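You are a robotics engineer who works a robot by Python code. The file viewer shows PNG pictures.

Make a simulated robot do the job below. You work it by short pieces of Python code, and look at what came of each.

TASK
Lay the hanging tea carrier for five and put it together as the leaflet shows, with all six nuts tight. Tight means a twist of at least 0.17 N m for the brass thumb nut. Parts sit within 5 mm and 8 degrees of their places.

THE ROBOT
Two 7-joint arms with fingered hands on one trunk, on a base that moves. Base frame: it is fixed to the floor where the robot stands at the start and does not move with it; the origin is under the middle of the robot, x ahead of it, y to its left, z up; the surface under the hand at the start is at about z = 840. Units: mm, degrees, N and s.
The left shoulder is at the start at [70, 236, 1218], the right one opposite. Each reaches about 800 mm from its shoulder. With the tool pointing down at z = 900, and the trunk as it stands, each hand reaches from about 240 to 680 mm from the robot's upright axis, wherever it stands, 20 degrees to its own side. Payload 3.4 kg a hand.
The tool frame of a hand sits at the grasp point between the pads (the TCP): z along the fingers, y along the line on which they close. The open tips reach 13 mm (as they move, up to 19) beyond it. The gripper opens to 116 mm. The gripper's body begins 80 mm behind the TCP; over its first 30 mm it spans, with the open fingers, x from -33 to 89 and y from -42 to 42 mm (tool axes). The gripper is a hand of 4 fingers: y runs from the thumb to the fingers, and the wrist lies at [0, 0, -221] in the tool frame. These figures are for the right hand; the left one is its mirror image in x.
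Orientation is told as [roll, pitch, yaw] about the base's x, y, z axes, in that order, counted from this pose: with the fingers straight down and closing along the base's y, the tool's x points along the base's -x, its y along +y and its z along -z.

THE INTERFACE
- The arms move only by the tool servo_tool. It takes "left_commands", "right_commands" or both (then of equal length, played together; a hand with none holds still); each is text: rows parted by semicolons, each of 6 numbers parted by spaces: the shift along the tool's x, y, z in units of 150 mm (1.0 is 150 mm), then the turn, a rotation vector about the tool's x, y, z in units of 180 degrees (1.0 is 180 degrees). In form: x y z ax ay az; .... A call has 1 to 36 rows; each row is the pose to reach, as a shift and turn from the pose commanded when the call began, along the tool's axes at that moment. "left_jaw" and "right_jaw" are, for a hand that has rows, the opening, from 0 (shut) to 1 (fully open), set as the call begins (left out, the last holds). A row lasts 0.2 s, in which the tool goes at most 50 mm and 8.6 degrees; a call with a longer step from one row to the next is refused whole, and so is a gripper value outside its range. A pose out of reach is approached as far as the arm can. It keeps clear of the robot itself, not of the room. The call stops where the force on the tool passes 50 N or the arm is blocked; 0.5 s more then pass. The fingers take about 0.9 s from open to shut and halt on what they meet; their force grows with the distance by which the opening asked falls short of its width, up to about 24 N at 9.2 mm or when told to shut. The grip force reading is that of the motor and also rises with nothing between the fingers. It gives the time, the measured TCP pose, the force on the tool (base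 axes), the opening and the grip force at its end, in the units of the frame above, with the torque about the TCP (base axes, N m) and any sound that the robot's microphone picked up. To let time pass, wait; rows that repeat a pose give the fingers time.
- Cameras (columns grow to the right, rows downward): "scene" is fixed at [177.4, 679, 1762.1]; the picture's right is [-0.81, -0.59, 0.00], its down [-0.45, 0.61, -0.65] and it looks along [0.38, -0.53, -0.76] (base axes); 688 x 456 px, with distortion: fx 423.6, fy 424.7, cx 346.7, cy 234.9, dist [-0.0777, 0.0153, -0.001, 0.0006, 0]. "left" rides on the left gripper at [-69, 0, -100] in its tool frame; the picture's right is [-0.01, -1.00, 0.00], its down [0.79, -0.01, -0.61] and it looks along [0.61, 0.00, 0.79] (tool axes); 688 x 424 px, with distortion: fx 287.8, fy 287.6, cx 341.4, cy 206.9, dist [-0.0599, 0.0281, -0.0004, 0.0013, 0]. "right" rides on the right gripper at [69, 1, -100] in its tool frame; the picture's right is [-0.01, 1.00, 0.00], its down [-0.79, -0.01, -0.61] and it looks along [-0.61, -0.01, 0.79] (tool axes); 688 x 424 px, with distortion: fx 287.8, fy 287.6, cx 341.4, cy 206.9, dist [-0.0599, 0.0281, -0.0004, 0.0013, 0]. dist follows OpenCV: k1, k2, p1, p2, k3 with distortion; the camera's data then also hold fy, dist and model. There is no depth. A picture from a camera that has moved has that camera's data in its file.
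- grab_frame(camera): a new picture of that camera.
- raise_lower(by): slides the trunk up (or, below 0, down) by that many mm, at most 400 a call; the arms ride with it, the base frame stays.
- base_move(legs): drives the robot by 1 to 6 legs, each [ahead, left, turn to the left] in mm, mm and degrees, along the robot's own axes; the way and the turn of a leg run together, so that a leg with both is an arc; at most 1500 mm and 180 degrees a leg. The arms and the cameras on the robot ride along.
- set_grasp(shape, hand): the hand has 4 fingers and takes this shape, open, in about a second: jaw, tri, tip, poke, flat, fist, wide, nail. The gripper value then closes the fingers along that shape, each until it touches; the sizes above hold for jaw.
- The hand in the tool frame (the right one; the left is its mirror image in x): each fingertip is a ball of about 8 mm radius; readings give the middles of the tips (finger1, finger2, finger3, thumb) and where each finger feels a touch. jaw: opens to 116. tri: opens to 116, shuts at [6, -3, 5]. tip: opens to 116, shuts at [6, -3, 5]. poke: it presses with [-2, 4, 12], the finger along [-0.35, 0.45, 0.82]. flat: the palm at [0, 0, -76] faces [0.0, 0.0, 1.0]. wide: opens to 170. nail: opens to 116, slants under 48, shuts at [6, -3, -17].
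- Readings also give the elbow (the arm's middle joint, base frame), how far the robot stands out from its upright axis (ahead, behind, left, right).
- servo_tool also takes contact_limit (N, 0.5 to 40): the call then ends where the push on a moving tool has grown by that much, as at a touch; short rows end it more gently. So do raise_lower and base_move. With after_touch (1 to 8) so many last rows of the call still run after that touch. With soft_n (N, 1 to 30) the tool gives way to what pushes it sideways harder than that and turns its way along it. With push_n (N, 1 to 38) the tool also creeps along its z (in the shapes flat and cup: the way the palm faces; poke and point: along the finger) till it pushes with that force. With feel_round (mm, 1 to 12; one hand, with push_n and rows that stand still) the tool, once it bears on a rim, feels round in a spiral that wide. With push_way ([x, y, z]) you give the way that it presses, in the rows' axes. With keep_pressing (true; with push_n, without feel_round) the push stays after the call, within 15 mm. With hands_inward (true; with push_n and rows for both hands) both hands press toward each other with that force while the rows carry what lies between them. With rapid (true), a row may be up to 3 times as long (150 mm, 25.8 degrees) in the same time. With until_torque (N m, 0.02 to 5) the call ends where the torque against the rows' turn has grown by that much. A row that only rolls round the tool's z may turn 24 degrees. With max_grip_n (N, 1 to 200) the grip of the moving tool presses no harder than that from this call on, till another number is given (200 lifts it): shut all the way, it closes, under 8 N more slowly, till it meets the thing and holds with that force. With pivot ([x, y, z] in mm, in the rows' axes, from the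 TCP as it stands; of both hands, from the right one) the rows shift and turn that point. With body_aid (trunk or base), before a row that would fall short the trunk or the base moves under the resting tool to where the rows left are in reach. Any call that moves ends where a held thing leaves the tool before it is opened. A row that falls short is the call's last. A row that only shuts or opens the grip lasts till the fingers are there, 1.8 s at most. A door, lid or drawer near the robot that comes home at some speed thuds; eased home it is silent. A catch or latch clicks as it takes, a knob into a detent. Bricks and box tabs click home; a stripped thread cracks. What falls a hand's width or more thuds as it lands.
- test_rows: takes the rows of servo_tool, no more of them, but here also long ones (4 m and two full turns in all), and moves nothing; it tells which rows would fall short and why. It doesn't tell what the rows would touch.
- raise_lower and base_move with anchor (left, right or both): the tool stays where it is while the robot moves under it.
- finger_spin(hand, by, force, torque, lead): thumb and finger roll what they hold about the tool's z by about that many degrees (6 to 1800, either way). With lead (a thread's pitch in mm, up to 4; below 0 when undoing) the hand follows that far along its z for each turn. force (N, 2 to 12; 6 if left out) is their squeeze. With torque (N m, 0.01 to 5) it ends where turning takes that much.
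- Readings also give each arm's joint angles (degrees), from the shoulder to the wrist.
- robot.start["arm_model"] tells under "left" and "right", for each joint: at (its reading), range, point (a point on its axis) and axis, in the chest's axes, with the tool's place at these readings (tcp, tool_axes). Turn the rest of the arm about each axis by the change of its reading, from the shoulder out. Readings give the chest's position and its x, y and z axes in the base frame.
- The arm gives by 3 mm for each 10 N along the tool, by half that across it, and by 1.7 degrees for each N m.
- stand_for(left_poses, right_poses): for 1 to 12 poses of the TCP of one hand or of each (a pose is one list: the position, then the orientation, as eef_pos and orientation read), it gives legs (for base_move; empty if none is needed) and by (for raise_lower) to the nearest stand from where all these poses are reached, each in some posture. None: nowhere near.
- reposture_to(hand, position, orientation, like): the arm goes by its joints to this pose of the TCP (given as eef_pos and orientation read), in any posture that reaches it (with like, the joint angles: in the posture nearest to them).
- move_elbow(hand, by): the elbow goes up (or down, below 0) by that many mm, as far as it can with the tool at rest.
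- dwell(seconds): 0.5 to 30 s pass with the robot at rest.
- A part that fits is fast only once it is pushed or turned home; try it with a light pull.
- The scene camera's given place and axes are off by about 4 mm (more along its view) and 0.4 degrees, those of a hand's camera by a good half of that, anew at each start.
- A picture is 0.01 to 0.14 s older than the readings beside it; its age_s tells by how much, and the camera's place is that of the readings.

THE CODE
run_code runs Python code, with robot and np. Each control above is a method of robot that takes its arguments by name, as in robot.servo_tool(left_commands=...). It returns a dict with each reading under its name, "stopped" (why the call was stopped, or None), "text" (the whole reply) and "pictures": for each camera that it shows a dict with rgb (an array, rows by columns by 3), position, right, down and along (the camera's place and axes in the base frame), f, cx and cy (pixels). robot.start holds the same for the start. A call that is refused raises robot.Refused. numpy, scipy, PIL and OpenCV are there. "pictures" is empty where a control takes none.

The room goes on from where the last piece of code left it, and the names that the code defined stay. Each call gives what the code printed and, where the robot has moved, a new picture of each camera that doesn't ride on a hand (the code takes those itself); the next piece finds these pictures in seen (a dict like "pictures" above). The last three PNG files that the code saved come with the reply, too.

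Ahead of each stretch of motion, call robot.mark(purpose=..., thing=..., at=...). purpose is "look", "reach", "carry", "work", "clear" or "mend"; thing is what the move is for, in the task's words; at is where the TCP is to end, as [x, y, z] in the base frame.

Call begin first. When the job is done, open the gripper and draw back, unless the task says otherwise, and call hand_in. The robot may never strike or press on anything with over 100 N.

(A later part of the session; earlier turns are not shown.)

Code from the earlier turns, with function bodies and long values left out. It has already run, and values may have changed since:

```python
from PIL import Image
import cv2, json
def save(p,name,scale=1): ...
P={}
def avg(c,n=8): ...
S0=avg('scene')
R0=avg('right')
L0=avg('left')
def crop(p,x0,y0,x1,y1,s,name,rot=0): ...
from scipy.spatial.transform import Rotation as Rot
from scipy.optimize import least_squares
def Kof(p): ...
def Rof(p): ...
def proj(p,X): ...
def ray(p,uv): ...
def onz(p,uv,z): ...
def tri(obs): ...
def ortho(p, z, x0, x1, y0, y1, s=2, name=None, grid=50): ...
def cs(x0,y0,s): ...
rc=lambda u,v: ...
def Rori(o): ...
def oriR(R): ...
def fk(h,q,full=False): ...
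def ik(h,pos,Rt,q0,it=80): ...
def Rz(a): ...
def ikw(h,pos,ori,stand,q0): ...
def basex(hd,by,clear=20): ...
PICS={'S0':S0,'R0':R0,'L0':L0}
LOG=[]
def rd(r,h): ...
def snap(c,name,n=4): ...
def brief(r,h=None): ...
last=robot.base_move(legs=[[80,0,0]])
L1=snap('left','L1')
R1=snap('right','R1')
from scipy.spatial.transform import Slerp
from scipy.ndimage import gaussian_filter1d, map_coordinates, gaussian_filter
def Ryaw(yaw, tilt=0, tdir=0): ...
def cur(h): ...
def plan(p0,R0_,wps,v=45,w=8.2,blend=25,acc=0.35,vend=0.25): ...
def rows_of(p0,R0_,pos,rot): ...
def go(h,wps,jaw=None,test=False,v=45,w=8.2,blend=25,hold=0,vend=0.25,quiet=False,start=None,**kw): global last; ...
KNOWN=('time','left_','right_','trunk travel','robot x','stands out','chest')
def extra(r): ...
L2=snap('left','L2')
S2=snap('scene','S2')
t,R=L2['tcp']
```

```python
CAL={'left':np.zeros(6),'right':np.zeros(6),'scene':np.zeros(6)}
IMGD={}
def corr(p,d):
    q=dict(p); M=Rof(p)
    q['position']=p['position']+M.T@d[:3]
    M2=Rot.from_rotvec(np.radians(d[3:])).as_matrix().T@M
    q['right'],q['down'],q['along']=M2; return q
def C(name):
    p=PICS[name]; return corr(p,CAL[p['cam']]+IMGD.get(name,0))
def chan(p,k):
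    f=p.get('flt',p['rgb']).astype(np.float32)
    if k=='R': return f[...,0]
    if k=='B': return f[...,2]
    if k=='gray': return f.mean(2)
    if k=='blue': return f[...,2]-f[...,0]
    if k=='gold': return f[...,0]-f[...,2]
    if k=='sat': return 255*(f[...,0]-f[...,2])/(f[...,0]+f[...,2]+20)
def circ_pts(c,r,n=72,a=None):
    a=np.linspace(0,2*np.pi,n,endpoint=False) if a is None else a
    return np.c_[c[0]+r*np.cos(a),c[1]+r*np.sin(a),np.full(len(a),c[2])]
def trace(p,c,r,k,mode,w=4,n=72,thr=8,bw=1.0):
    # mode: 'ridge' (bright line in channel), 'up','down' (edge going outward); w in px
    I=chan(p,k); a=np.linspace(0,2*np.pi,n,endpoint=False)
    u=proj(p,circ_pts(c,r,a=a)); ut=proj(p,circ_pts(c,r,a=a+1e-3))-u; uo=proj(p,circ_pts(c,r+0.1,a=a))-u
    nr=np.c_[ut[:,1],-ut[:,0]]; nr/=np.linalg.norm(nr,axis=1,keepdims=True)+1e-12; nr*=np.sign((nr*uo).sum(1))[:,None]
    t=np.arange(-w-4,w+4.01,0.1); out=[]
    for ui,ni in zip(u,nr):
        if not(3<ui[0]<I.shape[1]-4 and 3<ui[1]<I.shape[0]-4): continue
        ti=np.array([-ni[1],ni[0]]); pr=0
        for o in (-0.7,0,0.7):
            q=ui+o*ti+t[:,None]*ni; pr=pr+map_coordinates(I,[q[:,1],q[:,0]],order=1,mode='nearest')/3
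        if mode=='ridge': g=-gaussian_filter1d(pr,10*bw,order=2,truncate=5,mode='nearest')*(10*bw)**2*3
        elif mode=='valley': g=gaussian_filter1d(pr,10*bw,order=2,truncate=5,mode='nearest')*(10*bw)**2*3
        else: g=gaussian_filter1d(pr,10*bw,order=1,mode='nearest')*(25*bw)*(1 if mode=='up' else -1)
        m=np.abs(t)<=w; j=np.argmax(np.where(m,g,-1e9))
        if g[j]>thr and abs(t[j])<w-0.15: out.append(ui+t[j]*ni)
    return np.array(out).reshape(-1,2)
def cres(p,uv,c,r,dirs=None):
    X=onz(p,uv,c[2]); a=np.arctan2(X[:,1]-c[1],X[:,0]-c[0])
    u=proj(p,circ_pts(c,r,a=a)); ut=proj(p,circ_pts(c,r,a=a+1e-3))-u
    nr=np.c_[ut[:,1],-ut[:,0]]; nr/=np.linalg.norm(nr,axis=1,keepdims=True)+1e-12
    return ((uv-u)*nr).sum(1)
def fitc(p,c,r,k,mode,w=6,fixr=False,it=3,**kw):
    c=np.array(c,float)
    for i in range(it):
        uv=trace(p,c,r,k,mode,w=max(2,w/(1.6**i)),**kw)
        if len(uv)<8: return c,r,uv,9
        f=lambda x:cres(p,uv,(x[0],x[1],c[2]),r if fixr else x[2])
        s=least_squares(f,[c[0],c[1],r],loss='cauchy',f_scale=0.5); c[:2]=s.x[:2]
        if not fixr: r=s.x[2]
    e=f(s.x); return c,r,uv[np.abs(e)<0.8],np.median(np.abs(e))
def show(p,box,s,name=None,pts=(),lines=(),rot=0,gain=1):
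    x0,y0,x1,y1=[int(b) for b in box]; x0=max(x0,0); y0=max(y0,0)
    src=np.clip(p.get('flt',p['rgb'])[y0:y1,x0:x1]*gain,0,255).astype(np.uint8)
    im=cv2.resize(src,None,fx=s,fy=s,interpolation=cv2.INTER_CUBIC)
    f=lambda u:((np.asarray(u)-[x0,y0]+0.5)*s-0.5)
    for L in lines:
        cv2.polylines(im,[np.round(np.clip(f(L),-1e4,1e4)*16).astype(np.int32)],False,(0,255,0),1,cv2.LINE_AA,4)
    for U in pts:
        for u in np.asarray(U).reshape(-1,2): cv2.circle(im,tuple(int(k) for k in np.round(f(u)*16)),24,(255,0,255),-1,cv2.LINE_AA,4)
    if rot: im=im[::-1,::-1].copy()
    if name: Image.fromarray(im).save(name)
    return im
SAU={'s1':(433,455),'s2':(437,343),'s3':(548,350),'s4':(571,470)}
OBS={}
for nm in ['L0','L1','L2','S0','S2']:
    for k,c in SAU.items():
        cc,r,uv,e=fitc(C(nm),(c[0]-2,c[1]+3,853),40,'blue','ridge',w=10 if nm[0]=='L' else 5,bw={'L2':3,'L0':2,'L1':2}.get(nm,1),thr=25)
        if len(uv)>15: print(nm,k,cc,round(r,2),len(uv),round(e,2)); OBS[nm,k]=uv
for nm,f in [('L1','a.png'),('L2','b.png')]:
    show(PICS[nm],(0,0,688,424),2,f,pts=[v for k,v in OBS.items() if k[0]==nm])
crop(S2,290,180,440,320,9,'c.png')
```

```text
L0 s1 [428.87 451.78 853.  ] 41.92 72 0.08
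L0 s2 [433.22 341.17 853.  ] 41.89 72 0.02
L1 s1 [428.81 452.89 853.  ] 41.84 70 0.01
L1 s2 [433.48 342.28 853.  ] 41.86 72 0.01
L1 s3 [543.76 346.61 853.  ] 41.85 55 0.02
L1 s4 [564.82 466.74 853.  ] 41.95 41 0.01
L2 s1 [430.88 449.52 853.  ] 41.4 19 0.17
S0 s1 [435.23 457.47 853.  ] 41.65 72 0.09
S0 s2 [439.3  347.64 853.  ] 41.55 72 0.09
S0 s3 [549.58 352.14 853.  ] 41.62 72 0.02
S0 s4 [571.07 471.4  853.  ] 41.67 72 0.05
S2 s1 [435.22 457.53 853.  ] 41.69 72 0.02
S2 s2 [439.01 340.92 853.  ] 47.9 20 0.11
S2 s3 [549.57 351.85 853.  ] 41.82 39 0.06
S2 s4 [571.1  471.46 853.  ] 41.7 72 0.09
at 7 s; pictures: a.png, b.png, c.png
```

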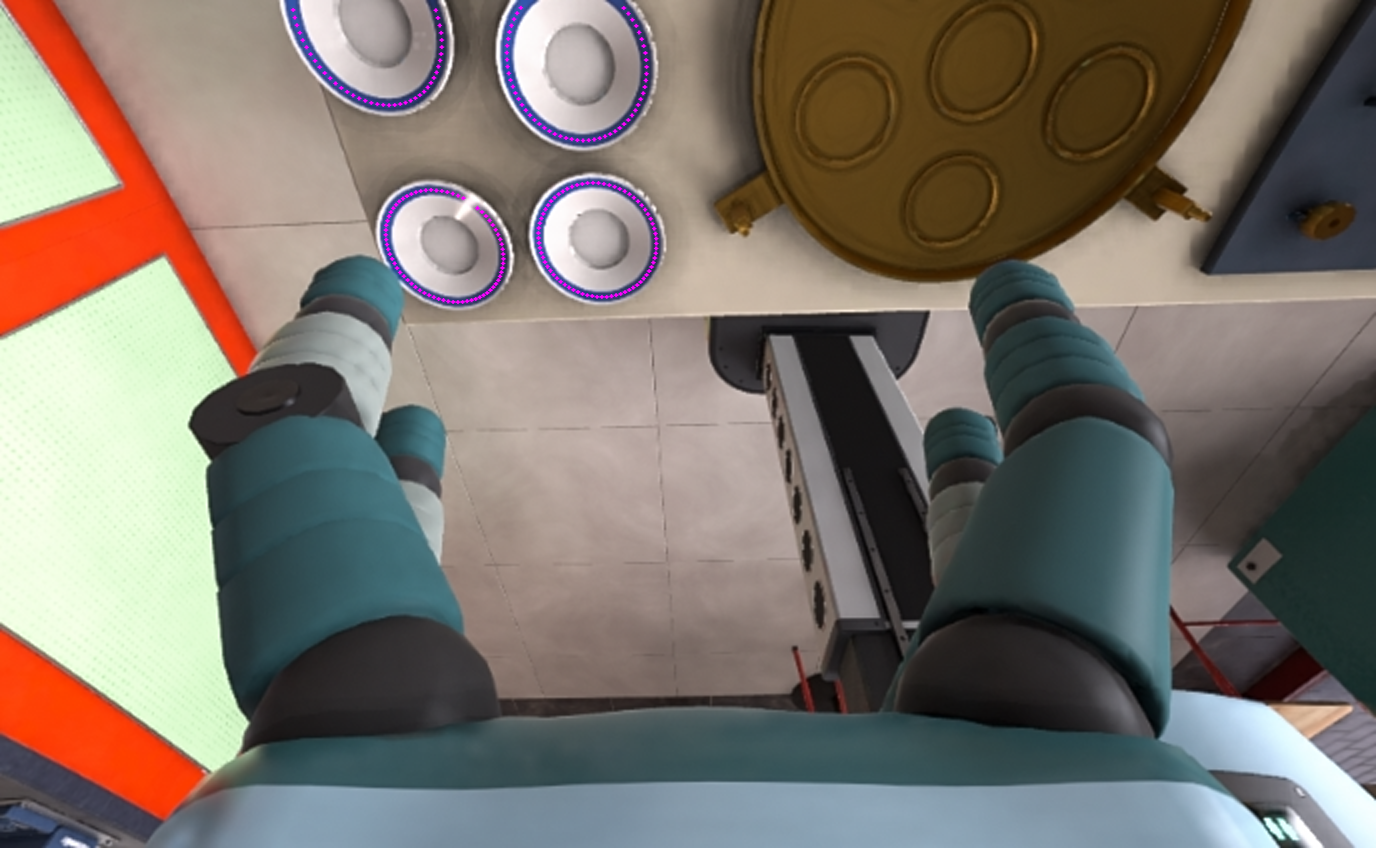

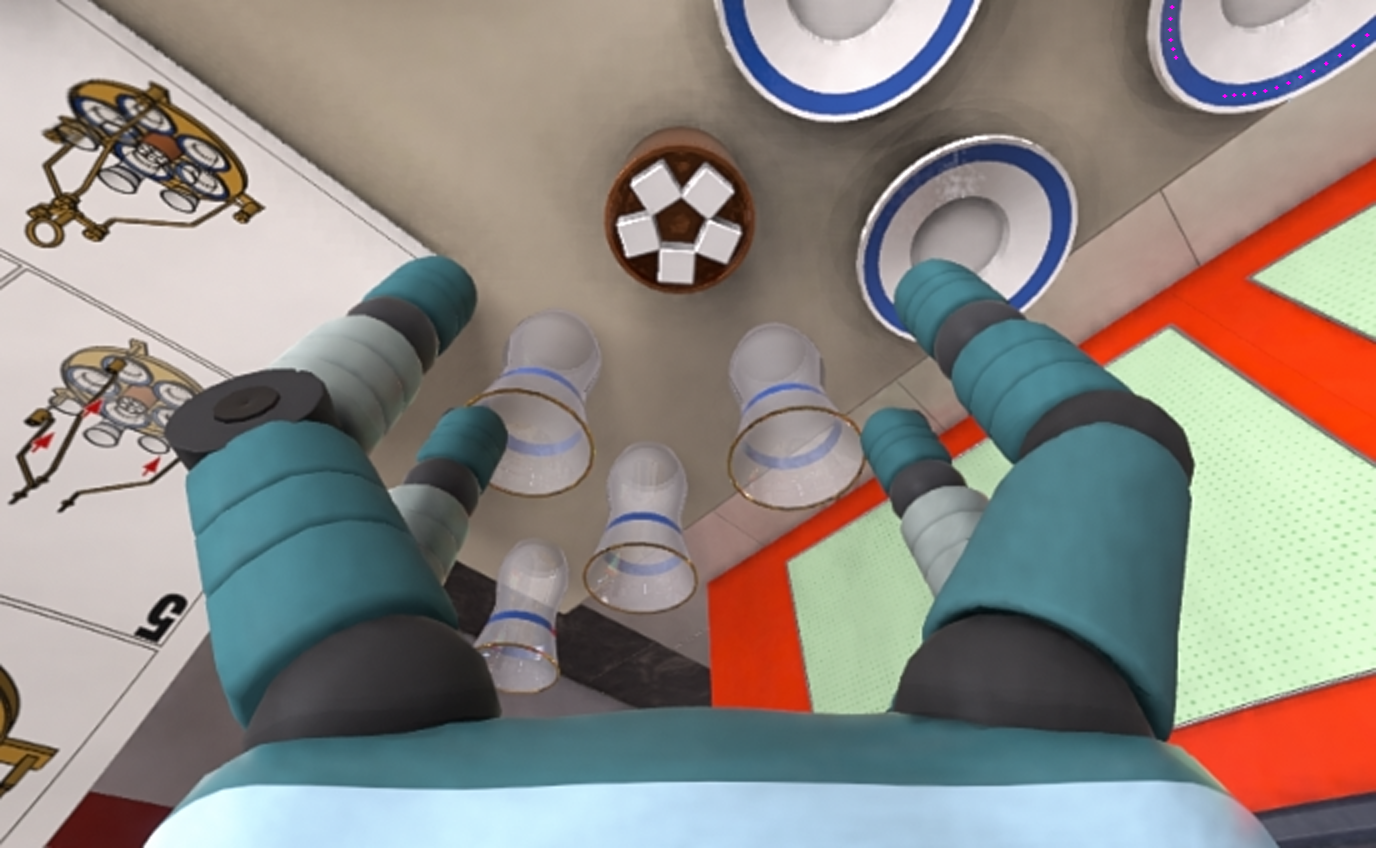

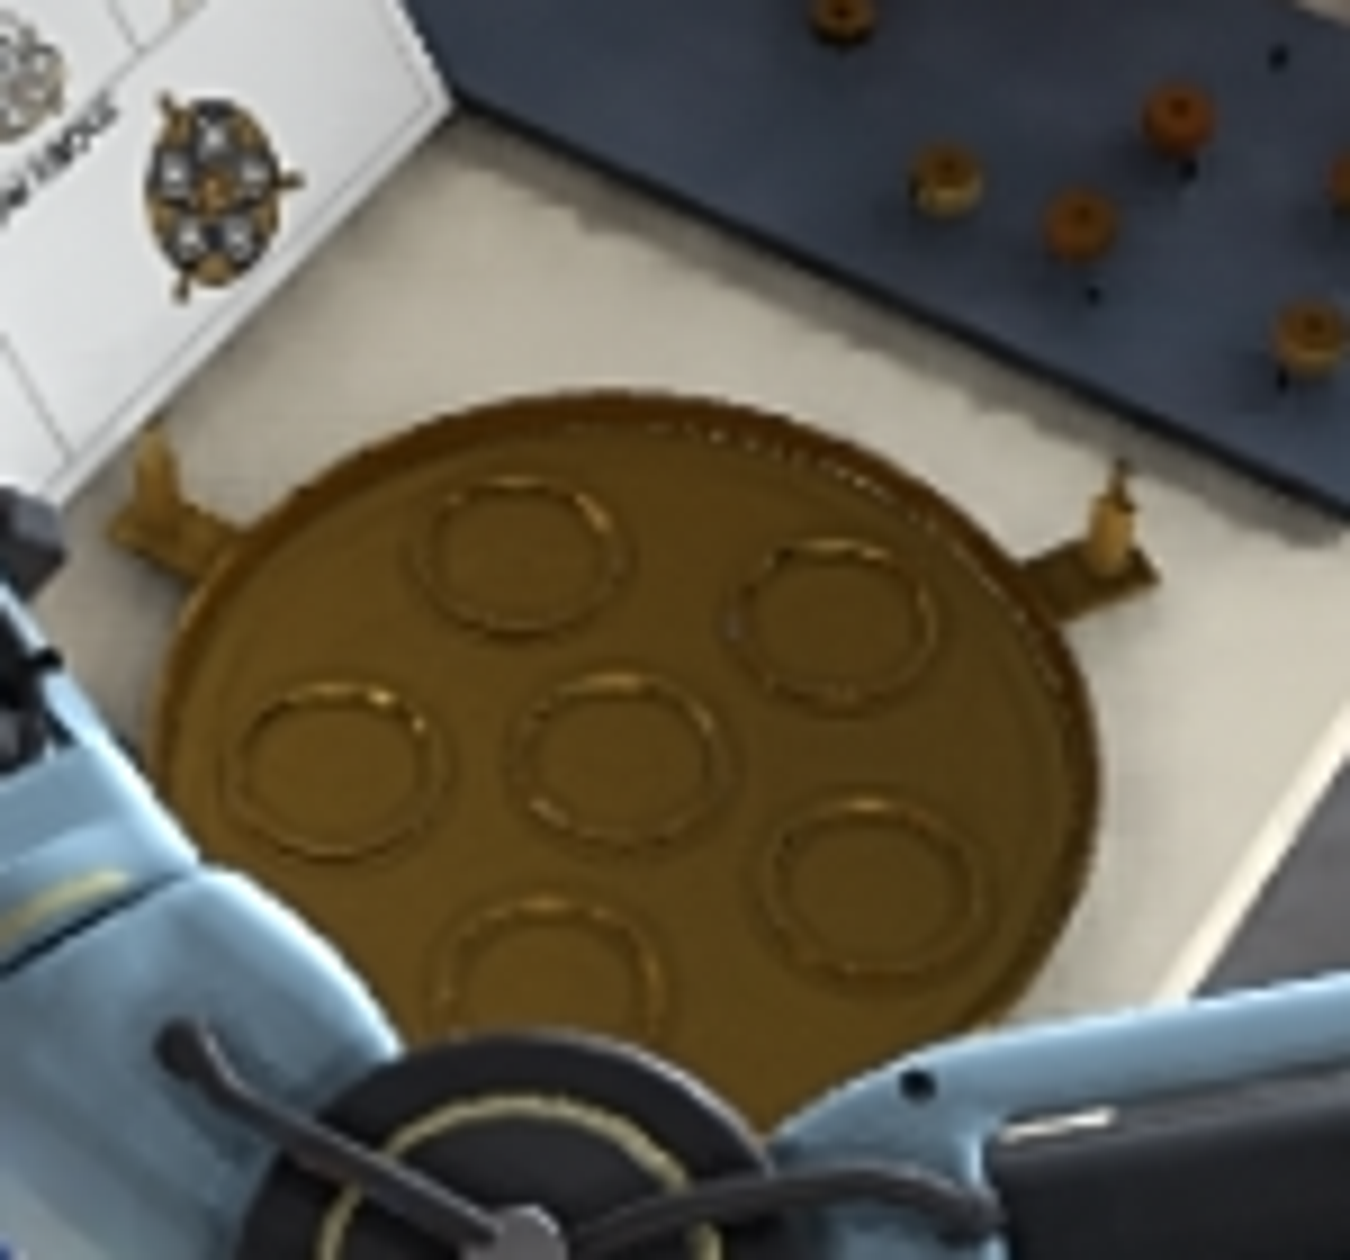

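```python
OBS={}
def addc(nm,key,c,r,k,mode,w=6,minn=14,**kw):
    cc,rr,uv,e=fitc(C(nm),c,r,k,mode,w=w,**kw)
    ok=len(uv)>=minn and e<0.45
    print(nm,key,cc,round(rr,2),len(uv),round(e,2),'' if ok else 'skip')
    if ok: OBS[nm,key]=uv
    return cc,rr
SAU={'s1':(429,452),'s2':(433,342),'s3':(544,347),'s4':(565,467)}
for nm,ks in [('L0','12'),('L1','1234'),('L2','134'),('S0','1234')]:
    for k in ks:
        c=np.array(SAU['s'+k])+((6,5) if nm=='S0' else (1,-2) if nm=='L2' else 0)
        if nm!='S0':
            addc(nm,('so','s'+k),(*c,854),45.3,'blue','down',w=6,thr=25)
            addc(nm,('si','s'+k),(*c,852),38.4,'blue','up',w=6,thr=25)
        else: addc(nm,('sm','s'+k),(*c,853),41.7,'blue','ridge',w=4,thr=25)
for n,a,b in [('g1',(797,457),(525,503)),('g2',(530,442),(546,275)),('g3',(641,577),(339,385)),('g4',(518,668),(296,137)),('pot',(680,218),(742,420))]:
    print(n,tri([(L2,(a[0]/2-.5,a[1]/2-.5)),(S0,cs(130,230,5.5)(*b))]))
show(L2,(280,50,400,160),10,'a.png',gain=1.3)
show(L1,(350,0,640,150),5,'b.png',gain=1.8)
show(L2,(220,140,450,360),5,'c.png',rot=1);
```

```text
L0 ('so', 's1') [428.84 451.84 854.  ] 45.42 72 0.05 
L0 ('si', 's1') [428.87 451.8  852.  ] 38.42 72 0.06 
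L0 ('so', 's2') [433.15 341.06 854.  ] 45.35 72 0.05 
L0 ('si', 's2') [433.29 341.22 852.  ] 38.39 72 0.05 
L1 ('so', 's1') [428.74 452.76 854.  ] 45.35 65 0.06 
L1 ('si', 's1') [428.82 453.01 852.  ] 38.32 68 0.05 
L1 ('so', 's2') [433.36 342.1  854.  ] 45.37 72 0.05 
L1 ('si', 's2') [433.55 342.46 852.  ] 38.36 72 0.05 
L1 ('so', 's3') [543.73 346.51 854.  ] 45.3 53 0.05 
L1 ('si', 's3') [543.81 346.68 852.  ] 38.36 57 0.06 
L1 ('so', 's4') [564.69 466.79 854.  ] 45.36 41 0.05 
L1 ('si', 's4') [564.83 466.67 852.  ] 38.48 41 0.05 
L2 ('so', 's1') [431.08 449.48 854.  ] 44.91 25 0.05 
L2 ('si', 's1') [431.14 449.49 852.  ] 37.8 25 0.05 
L2 ('so', 's3') [544.8 344.  854. ] 45.25 31 0.06 
L2 ('si', 's3') [544.85 344.01 852.  ] 38.14 30 0.06 
L2 ('so', 's4') [566.   463.46 854.  ] 45.17 58 0.14 
L2 ('si', 's4') [566.05 463.28 852.  ] 38.1 54 0.05 
S0 ('sm', 's1') [435.23 457.46 853.  ] 41.65 72 0.09 
S0 ('sm', 's2') [439.32 347.64 853.  ] 41.57 72 0.08 
S0 ('sm', 's3') [549.56 352.13 853.  ] 41.63 72 0.0 
S0 ('sm', 's4') [571.06 471.41 853.  ] 41.68 72 0.01 
g1 (array([672.45, 459.65, 916.01]), [[-2.1, 3.2], [1.2, 0.9]])
g2 (array([751.01, 374.24, 912.56]), [[-2.3, 2.2], [0.6, 0.9]])
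g3 (array([780.18, 468.55, 916.34]), [[-1.3, 1.3], [0.4, 0.7]])
g4 (array([826.69, 423.37, 979.76]), [[-17.9, 14.7], [2.3, 7.7]])
pot (array([647.16, 361.43, 876.15]), [[-2.0, 6.3], [2.0, 0.6]])
at 7 s; pictures: a.png, b.png, c.png
```

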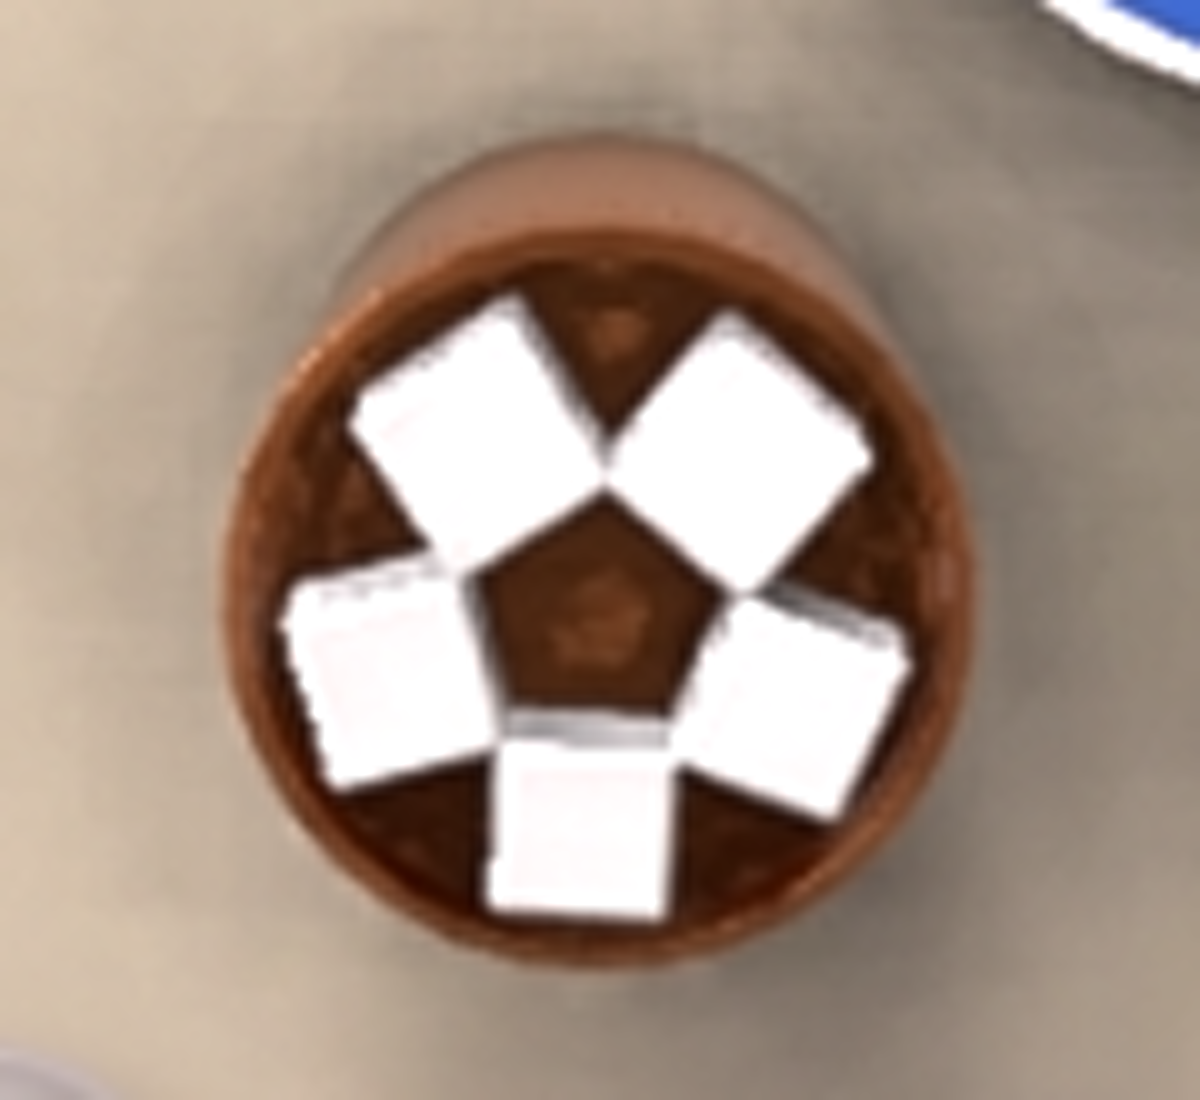

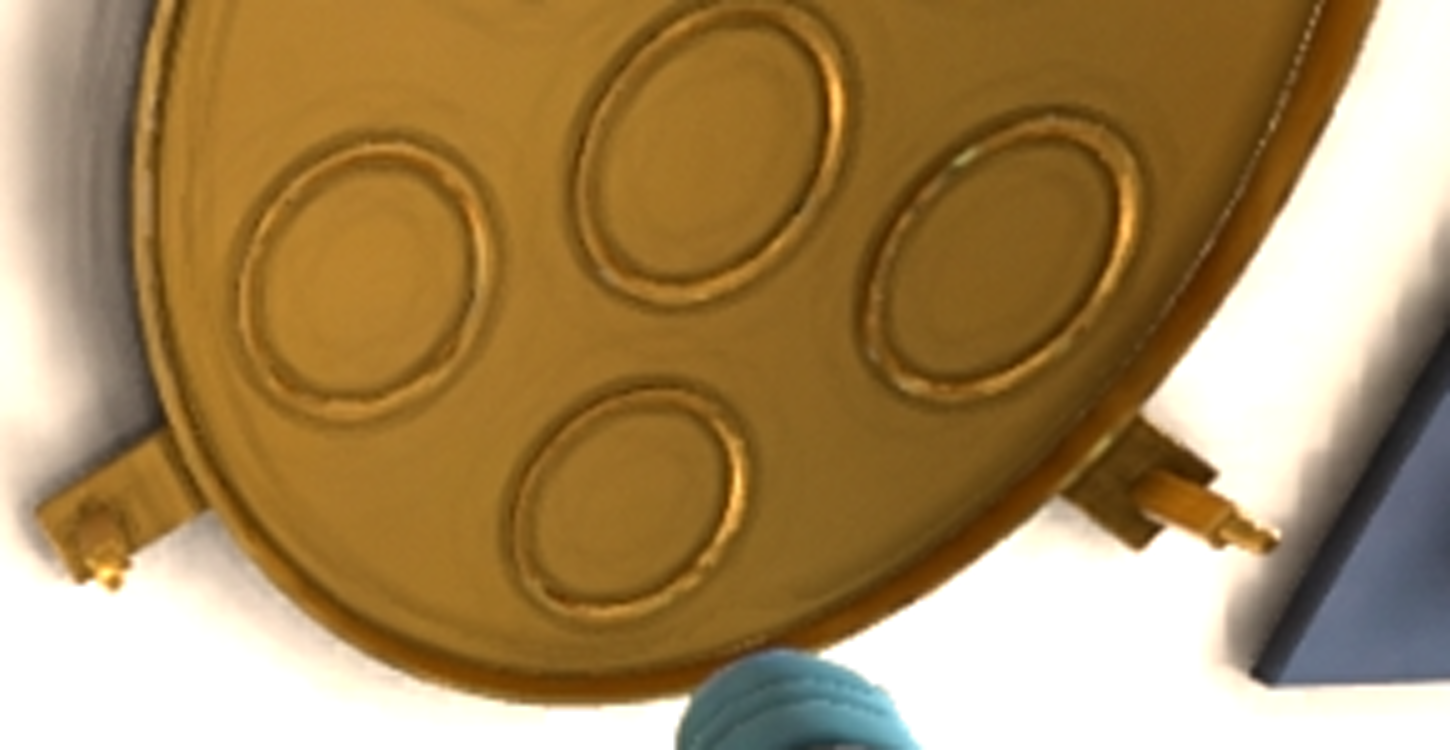

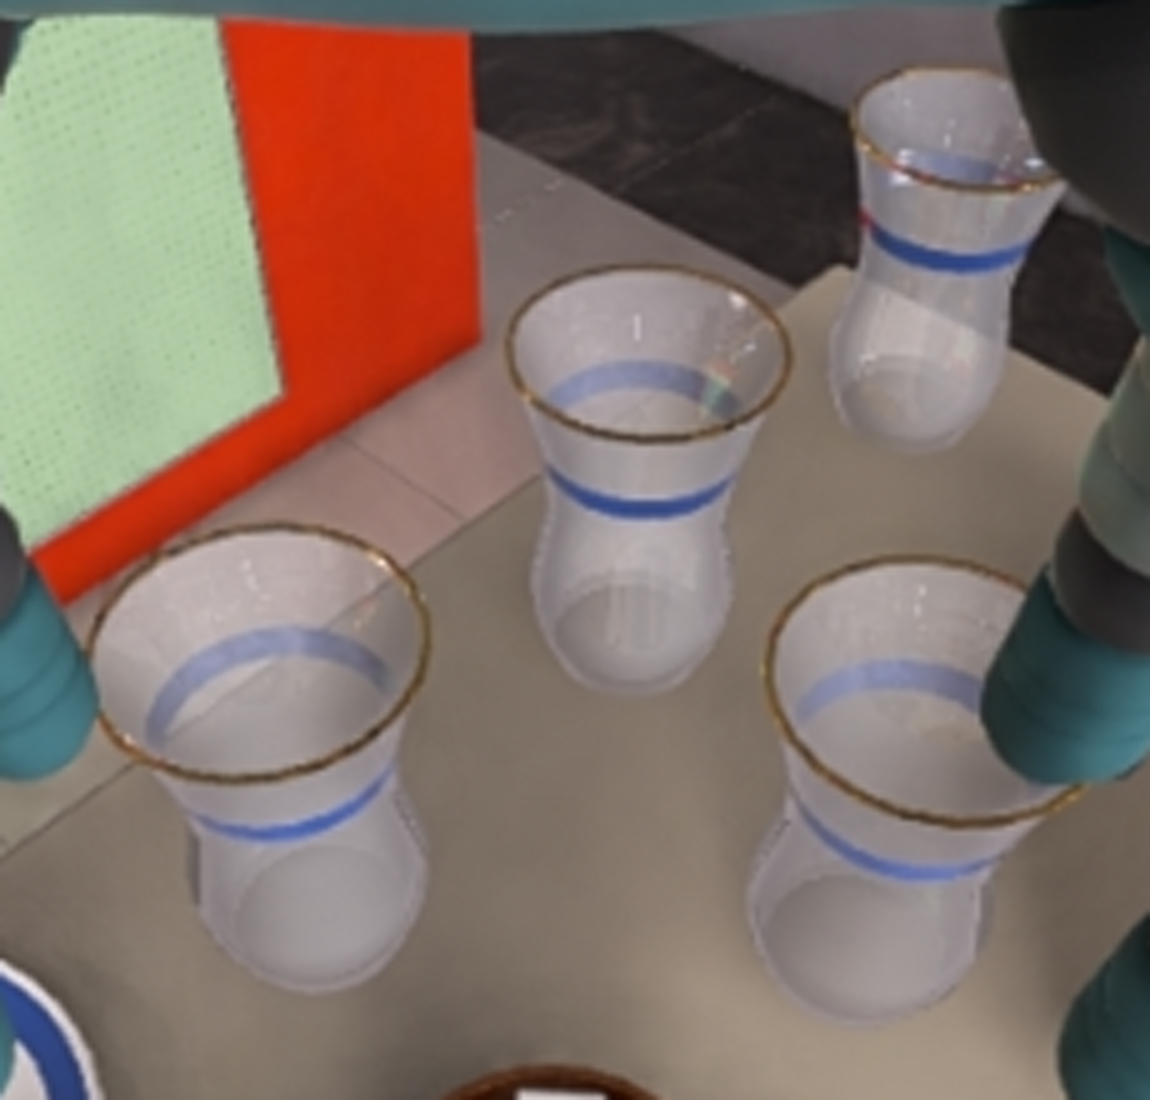

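```python
GL={}
for k,a in [('g1',(797,457)),('g2',(530,442)),('g3',(641,577)),('g4',(518,668))]:
    c=onz(L2,(a[0]/2,a[1]/2),918); GL[k]=addc('L2',('gr',k),c,28.5,'gold','ridge',w=6,thr=10)[0]
for k,a in [('g1',(525,503)),('g2',(546,275)),('g3',(339,385)),('g4',(152,258)),('g5',(296,137))]:
    c=onz(S0,cs(130,230,5.5)(*a),918); cc=addc('S0',('gr',k),c,28.5,'gold','ridge',w=2.5,thr=5,bw=.8)[0]
    GL.setdefault(k,cc)
TR={'c':(549,94)}
for i in range(5):
    a=np.radians(182+72*i); TR['r%d'%i]=(549+87*np.cos(a),94+87*np.sin(a))
for nm,ks,off in [('L0',['r0'],(-3,-2)),('L1',['c','r0','r1','r4'],(-3,-2)),('R0',['c','r1','r2','r3','r4'],(0,-2)),('R1',['c','r2','r3'],(0,-2)),('S2',['c','r0','r1','r2','r3','r4'],(2,2))]:
    for k in ks:
        if nm=='S2' and k=='r4': continue
        addc(nm,('tc' if k=='c' else 'tr',k),(*(np.array(TR[k])+off),845),30.5,'gray','ridge',w=5 if nm!='S2' else 3,thr=2,bw=1.3 if nm!='S2' else .9,fixr=False)
def ov(nm,box,s,f,gain=1,rot=0): return show(PICS[nm],box,s,f,pts=[v for k,v in OBS.items() if k[0]==nm],gain=gain,rot=rot)
ov('L1',(350,0,640,150),5,'a.png',1.8); ov('R0',(400,0,660,180),5,'b.png',1.8); ov('S2',(130,180,440,360),4.5,'c.png',1.3);
```

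```text
L2 ('gr', 'g1') [669.83 458.87 918.  ] 28.97 52 0.14 
L2 ('gr', 'g2') [747.38 372.2  918.  ] 29.22 52 0.14 
L2 ('gr', 'g3') [778.34 468.76 918.  ] 29.03 65 0.06 
L2 ('gr', 'g4') [902.73 474.92 918.  ] 29.05 49 0.06 
S0 ('gr', 'g1') [676.58 459.04 918.  ] 28.48 65 0.11 
S0 ('gr', 'g2') [750.99 374.81 918.  ] 28.71 61 0.1 
S0 ('gr', 'g3') [782.03 468.7  918.  ] 28.86 62 0.1 
S0 ('gr', 'g4') [902.51 474.78 918.  ] 28.65 65 0.11 
S0 ('gr', 'g5') [902.56 391.05 918.  ] 28.41 60 0.1 
L0 ('tr', 'r0') [461.61  92.83 845.  ] 30.57 70 0.21 
L1 ('tc', 'c') [548.06  98.46 845.  ] 30.36 65 0.1 
L1 ('tr', 'r0') [462.35  93.95 845.  ] 30.41 72 0.2 
L1 ('tr', 'r1') [525.92  15.88 845.  ] 30.31 68 0.2 
L1 ('tr', 'r4') [517.77 178.39 845.  ] 30.82 70 0.3 
R0 ('tc', 'c') [549.63  93.89 845.  ] 31.02 71 0.29 
R0 ('tr', 'r1') [527.25  10.53 845.  ] 31.39 72 0.12 
R0 ('tr', 'r2') [622.78  47.37 845.  ] 31.18 67 0.19 
R0 ('tr', 'r3') [616.69 148.58 845.  ] 30.87 59 0.25 
R0 ('tr', 'r4') [518.47 173.86 845.  ] 30.69 70 0.21 
R1 ('tc', 'c') [547.18  93.38 845.  ] 31.21 39 0.09 
R1 ('tr', 'r2') [620.    46.75 845.  ] 30.99 69 0.19 
R1 ('tr', 'r3') [614.69 147.48 845.  ] 30.79 70 0.22 
S2 ('tc', 'c') [554.36 104.68 845.  ] 29.75 61 0.2 
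S2 ('tr', 'r0') [467.32  99.77 845.  ] 30.26 70 0.3 
S2 ('tr', 'r1') [526.49  18.55 845.  ] 26.13 46 0.53 skip
S2 ('tr', 'r2') [620.15  56.28 845.  ] 25.19 49 0.27 
S2 ('tr', 'r3') [621.43 157.71 845.  ] 30.51 71 0.33
at 7 s; pictures: a.png, b.png, c.png
```

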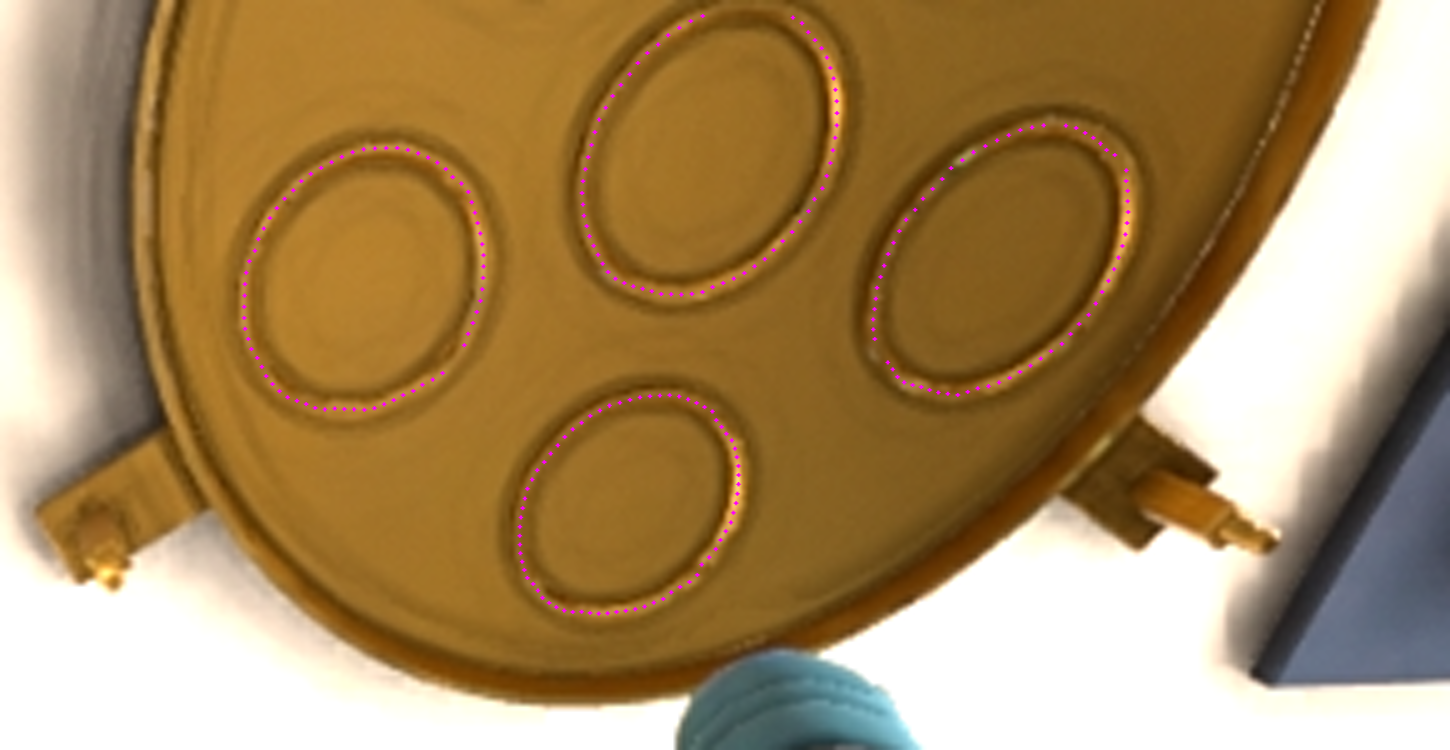

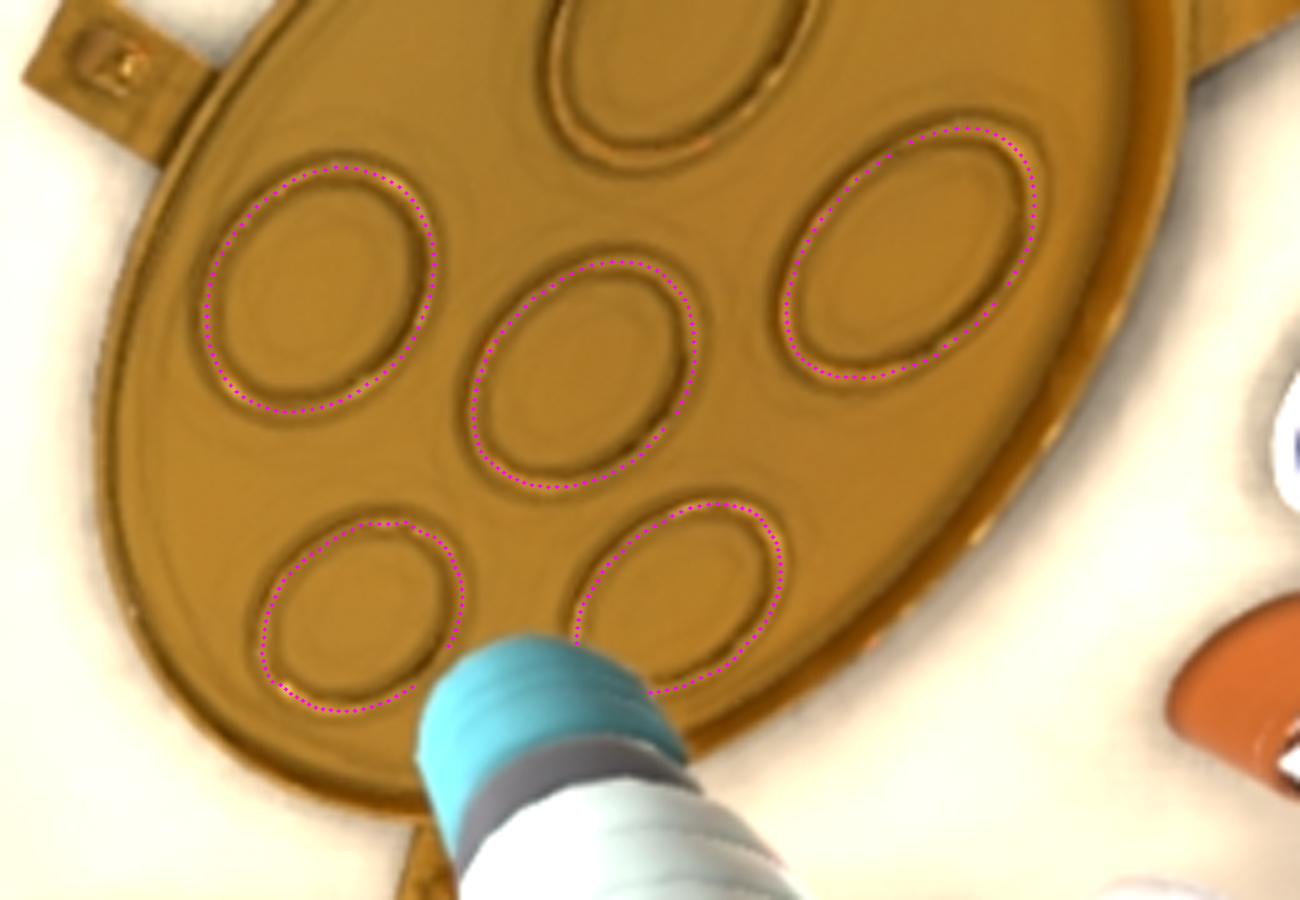

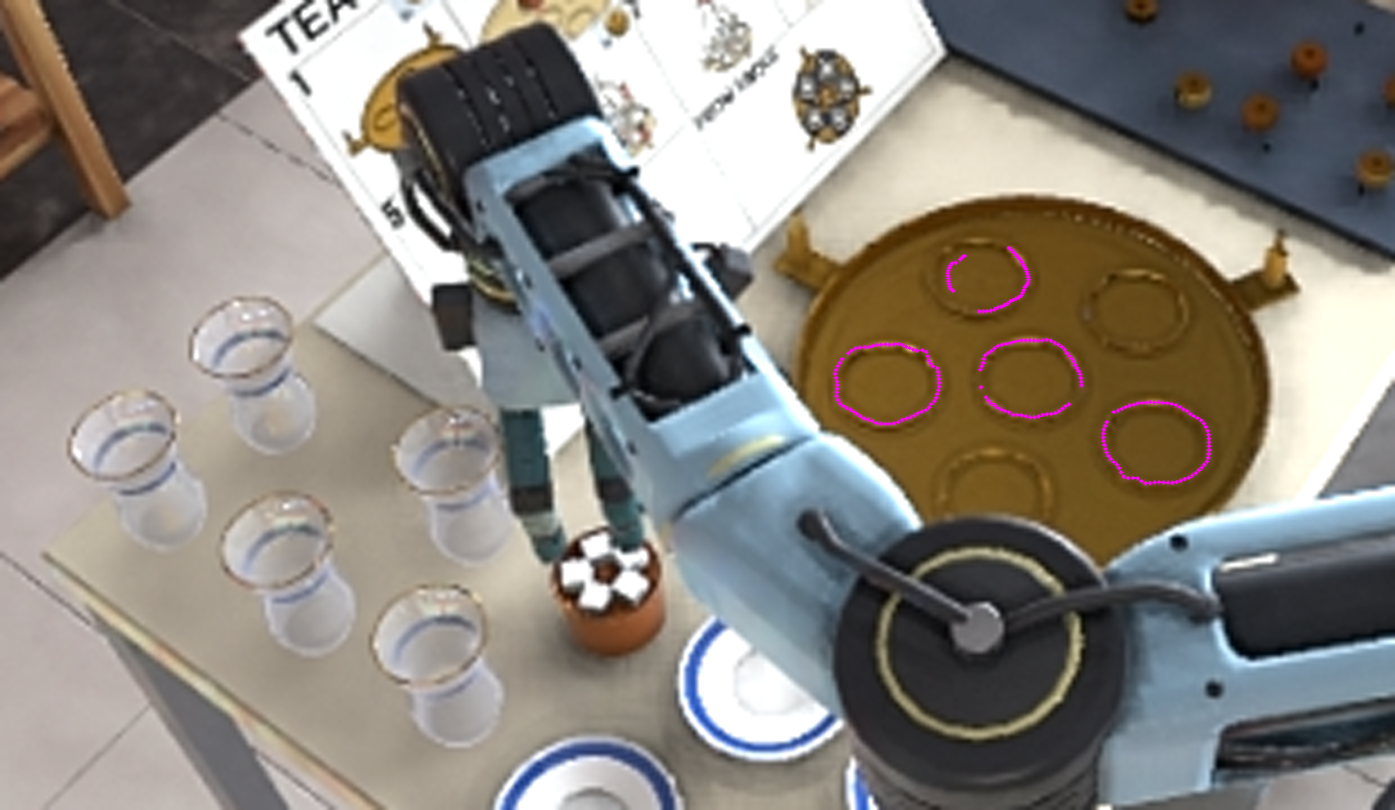

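```python
OBS.pop(('S2',('tr','r2')),None)
TYP={'so':[45.3,854],'si':[38.3,852],'sm':[41.7,853],'gr':[29,918],'tr':[30.7,845],'tc':[30.7,845]}
SIG={'tr':0.35,'tc':0.35,'gr':0.15}
CEN={**{k:np.array(v,float) for k,v in SAU.items()},**{k:np.array(v[:2]) for k,v in GL.items()},**{k:np.array(v,float) for k,v in TR.items()}}
POBS={}; PTS={}
from scipy.sparse import lil_matrix
def BA(noise=(0.45,0.09),verbose=True,priors=()):
    imgs=sorted({k[0] for k in list(OBS)+list(POBS) if PICS[k[0]]['cam']!='scene'})
    idx={}; x0=[]
    def add(k,v): idx[k]=slice(len(x0),len(x0)+len(v)); x0.extend(list(v))
    for c in CAL: add(('cal',c),CAL[c])
    for n in imgs: add(('img',n),IMGD.get(n,np.zeros(6)))
    for t in sorted({k[1][0] for k in OBS}): add(('typ',t),TYP[t])
    for t in sorted({k[1][1] for k in OBS}): add(('cen',t),CEN[t])
    for t in sorted({k[1] for k in POBS}): add(('pt',t),PTS[t])
    x0=np.array(x0,float); terms=[]
    M0={n:Rof(PICS[n]) for n in {k[0] for k in list(OBS)+list(POBS)}}
    for (n,(t,c)),uv in OBS.items():
        p=C(n); uv=uv[np.linspace(0,len(uv)-1,min(len(uv),18)).astype(int)]
        d=ray(p,uv)@Rof(p).T; cc=(*CEN[c],TYP[t][1])
        X=onz(p,uv,cc[2]); rr=np.hypot(*(X[:,:2]-CEN[c]).T)
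        sc=np.abs(cres(p,uv,cc,TYP[t][0]+.5)-cres(p,uv,cc,TYP[t][0]-.5))
        terms.append((n,t,c,d,sc/(SIG.get(t,0.1)*np.sqrt(len(uv)/4))))
    pterms=[(n,k,ray(PICS[n],uv[:2])[0]@M0[n].T,uv[2] if len(uv)>2 else 0.5) for (n,k),uv in POBS.items()]
    def f(x,dep=None):
        cam={}
        for n in M0:
            d=x[idx['cal',PICS[n]['cam']]]+(x[idx['img',n]] if n in imgs else 0)
            cam[n]=(PICS[n]['position']+M0[n].T@d[:3],cv2.Rodrigues(np.radians(d[3:]))[0].T@M0[n])
        out=[]
        def put(r,keys):
            out.append(np.atleast_1d(r))
            if dep is not None: dep.append((len(out[-1]),keys))
        for n,t,c,d,w in terms:
            o,M=cam[n]; D=d@M; r,z=x[idx['typ',t]]
            X=o[:2]+D[:,:2]*((z-o[2])/D[:,2])[:,None]
            put((np.hypot(*(X-x[idx['cen',c]]).T)-r)*w,[('cal',PICS[n]['cam']),('img',n),('typ',t),('cen',c)])
        for n,k,d,s in pterms:
            o,M=cam[n]; v=M@(x[idx['pt',k]]-o)
            put((v[:2]/v[2]-d[:2]/d[2])*PICS[n]['f']/s,[('cal',PICS[n]['cam']),('img',n),('pt',k)])
        for c in CAL: put(x[idx['cal',c]]/(np.r_[4,4,6,.4,.4,.4] if c=='scene' else np.r_[2,2,2.5,.25,.25,.25]),[('cal',c)])
        for n in imgs: put(x[idx['img',n]]/np.repeat(noise,3),[('img',n)])
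        for k,j,v,s in priors: put((x[idx[k]][j]-v)/s,[k])
        for k in idx:
            if k[0] in('typ','pt'): put((x[idx[k]]-x0[idx[k]])/30,[k])
        return np.concatenate(out)
    dep=[]; m=len(f(x0,dep)); Sp=lil_matrix((m,len(x0))); i=0
    for n,keys in dep:
        for k in keys:
            if k in idx: Sp[i:i+n,idx[k]]=1
        i+=n
    from scipy.optimize._numdiff import approx_derivative
    x=x0.copy()
    for it in range(8):
        r=f(x); J=approx_derivative(f,x,method='2-point',abs_step=1e-4,sparsity=Sp).toarray()
        w=1/np.sqrt(1+(r/2.5)**2) if it>1 else np.ones(m)
        H=(J*w[:,None]**2).T@J; dx=-np.linalg.solve(H,J.T@(w*w*r)); x+=dx
        if it>2 and np.abs(dx).max()<0.01: break
    sd=np.sqrt(np.diag(np.linalg.inv(H))); r=f(x)
    for k,s in idx.items():
        {'cal':CAL,'img':IMGD,'typ':TYP,'cen':CEN,'pt':PTS}[k[0]][k[1]]=x[s].copy()
        if verbose is True or (verbose and k[0] in verbose): print(k,x[s],'+-',sd[s])
    i=0
    for n,keys in dep:
        e=np.sqrt(np.mean(r[i:i+n]**2)); i+=n
        if e>2: print('  big',keys[1:] or keys,round(e,1))
    print('rms',np.sqrt(np.mean(r**2)).round(2))
BA()
```

```text
('cal', 'left') [-0.85  0.88 -1.39  0.05  0.38  0.1 ] +- [0.42 1.13 1.44 0.07 0.12 0.13]
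('cal', 'right') [3.09 0.37 2.05 0.13 0.12 0.25] +- [1.74 1.6  1.86 0.19 0.19 0.18]
('cal', 'scene') [ 1.44  3.2   1.19  0.41  0.35 -0.31] +- [2.25 2.35 3.   0.12 0.13 0.14]
('img', 'L0') [-0.24 -0.1  -0.02  0.05 -0.01 -0.02] +- [0.4  0.4  0.34 0.07 0.07 0.06]
('img', 'L1') [ 0.28  0.28 -0.1   0.    0.01  0.04] +- [0.4  0.39 0.36 0.07 0.06 0.06]
('img', 'L2') [-0.08 -0.12  0.08 -0.05  0.04 -0.01] +- [0.45 0.43 0.42 0.08 0.07 0.06]
('img', 'R0') [ 0.04 -0.14  0.02  0.07  0.    0.  ] +- [0.43 0.43 0.44 0.08 0.07 0.08]
('img', 'R1') [ 0.07  0.16  0.04 -0.05  0.01  0.02] +- [0.43 0.43 0.44 0.08 0.08 0.08]
('typ', 'gr') [ 28.03 926.42] +- [0.11 2.09]
('typ', 'si') [ 38.12 854.99] +- [0.13 2.25]
('typ', 'sm') [ 41.54 855.28] +- [0.16 2.24]
('typ', 'so') [ 45.12 857.01] +- [0.16 2.24]
('typ', 'tc') [ 30.55 848.59] +- [0.17 2.41]
('typ', 'tr') [ 30.66 848.51] +- [0.13 2.41]
('cen', 'c') [549.13  96.3 ] +- [0.7 0.8]
('cen', 'g1') [666.12 453.75] +- [0.7  0.79]
('cen', 'g2') [740.44 370.14] +- [0.77 0.7 ]
('cen', 'g3') [770.21 463.16] +- [0.98 0.95]
('cen', 'g4') [889.05 468.96] +- [1.41 1.19]
('cen', 'g5') [889.46 386.27] +- [1.36 1.1 ]
('cen', 'r0') [463.17  91.71] +- [0.81 0.88]
('cen', 'r1') [526.79  13.52] +- [0.87 1.06]
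('cen', 'r2') [621.03  49.93] +- [0.86 1.03]
('cen', 'r3') [615.92 150.18] +- [0.74 0.8 ]
('cen', 'r4') [518.62 176.2 ] +- [0.63 0.65]
('cen', 's1') [429.81 449.22] +- [0.81 0.83]
('cen', 's2') [434.34 339.45] +- [0.66 0.59]
('cen', 's3') [544.13 344.04] +- [0.46 0.46]
('cen', 's4') [564.92 463.35] +- [0.65 0.76]
rms 0.5
at 7 s; pictures: none, as the robot has not moved
```

```python
print(tri([(C('L2'),(280+600/10-.5,50+598/10-.5)),(C('S0'),cs(130,230,5.5)(742,422))]))
for z in [878,882,886,890]:
    c=onz(C('L2'),(339.5,109.3),z)
    cc,r,uv,e=fitc(C('L2'),c,27,'sat','down',w=4,thr=10)
    c2,r2,uv2,e2=fitc(C('S0'),c,27,'sat','down',w=2,thr=10)
    print(z,cc,round(r,2),len(uv),round(e,2),'|',c2,round(r2,2),len(uv2),round(e2,2))
c=onz(C('L2'),(339.5,109.3),884); cc,r,uv,e=fitc(C('L2'),c,27,'sat','down',w=4,thr=10)
def cl(p,c,r): 
    u=proj(p,circ_pts(c,r)); return np.vstack([u,u[:1]])
ims=[]
for nm,s in [('L2',6),('S0',12),('R0',12)]:
    p=C(nm); u=proj(p,np.r_[cc[:2],865]); h=300//s
    im=show(p,(u[0]-h,u[1]-h,u[0]+h,u[1]+h),s,lines=[cl(p,cc,r),cl(p,(*cc[:2],843),24)])
    o=np.zeros((600,600,3),np.uint8); o[:im.shape[0],:im.shape[1]]=im[:600,:600]; ims.append(o)
Image.fromarray(np.hstack(ims)).save('a.png'); print(cc,r)
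```

```text
(array([641.16, 358.42, 885.25]), [[-0.3, 1.0], [0.3, 0.1]])
878 [643.47 361.24 878.  ] 29.43 66 0.12 | [645.2  357.13 878.  ] 29.41 46 0.28
882 [642.5  360.26 882.  ] 28.91 66 0.11 | [643.14 358.49 882.  ] 29.24 46 0.29
886 [641.53 359.29 886.  ] 28.39 66 0.11 | [641.01 359.97 886.  ] 29.09 46 0.27
890 [640.57 358.31 890.  ] 27.86 66 0.11 | [638.79 361.49 890.  ] 29.0 46 0.27
[642.02 359.77 884.  ] 28.643747552957645
at 7 s; pictures: a.png
```

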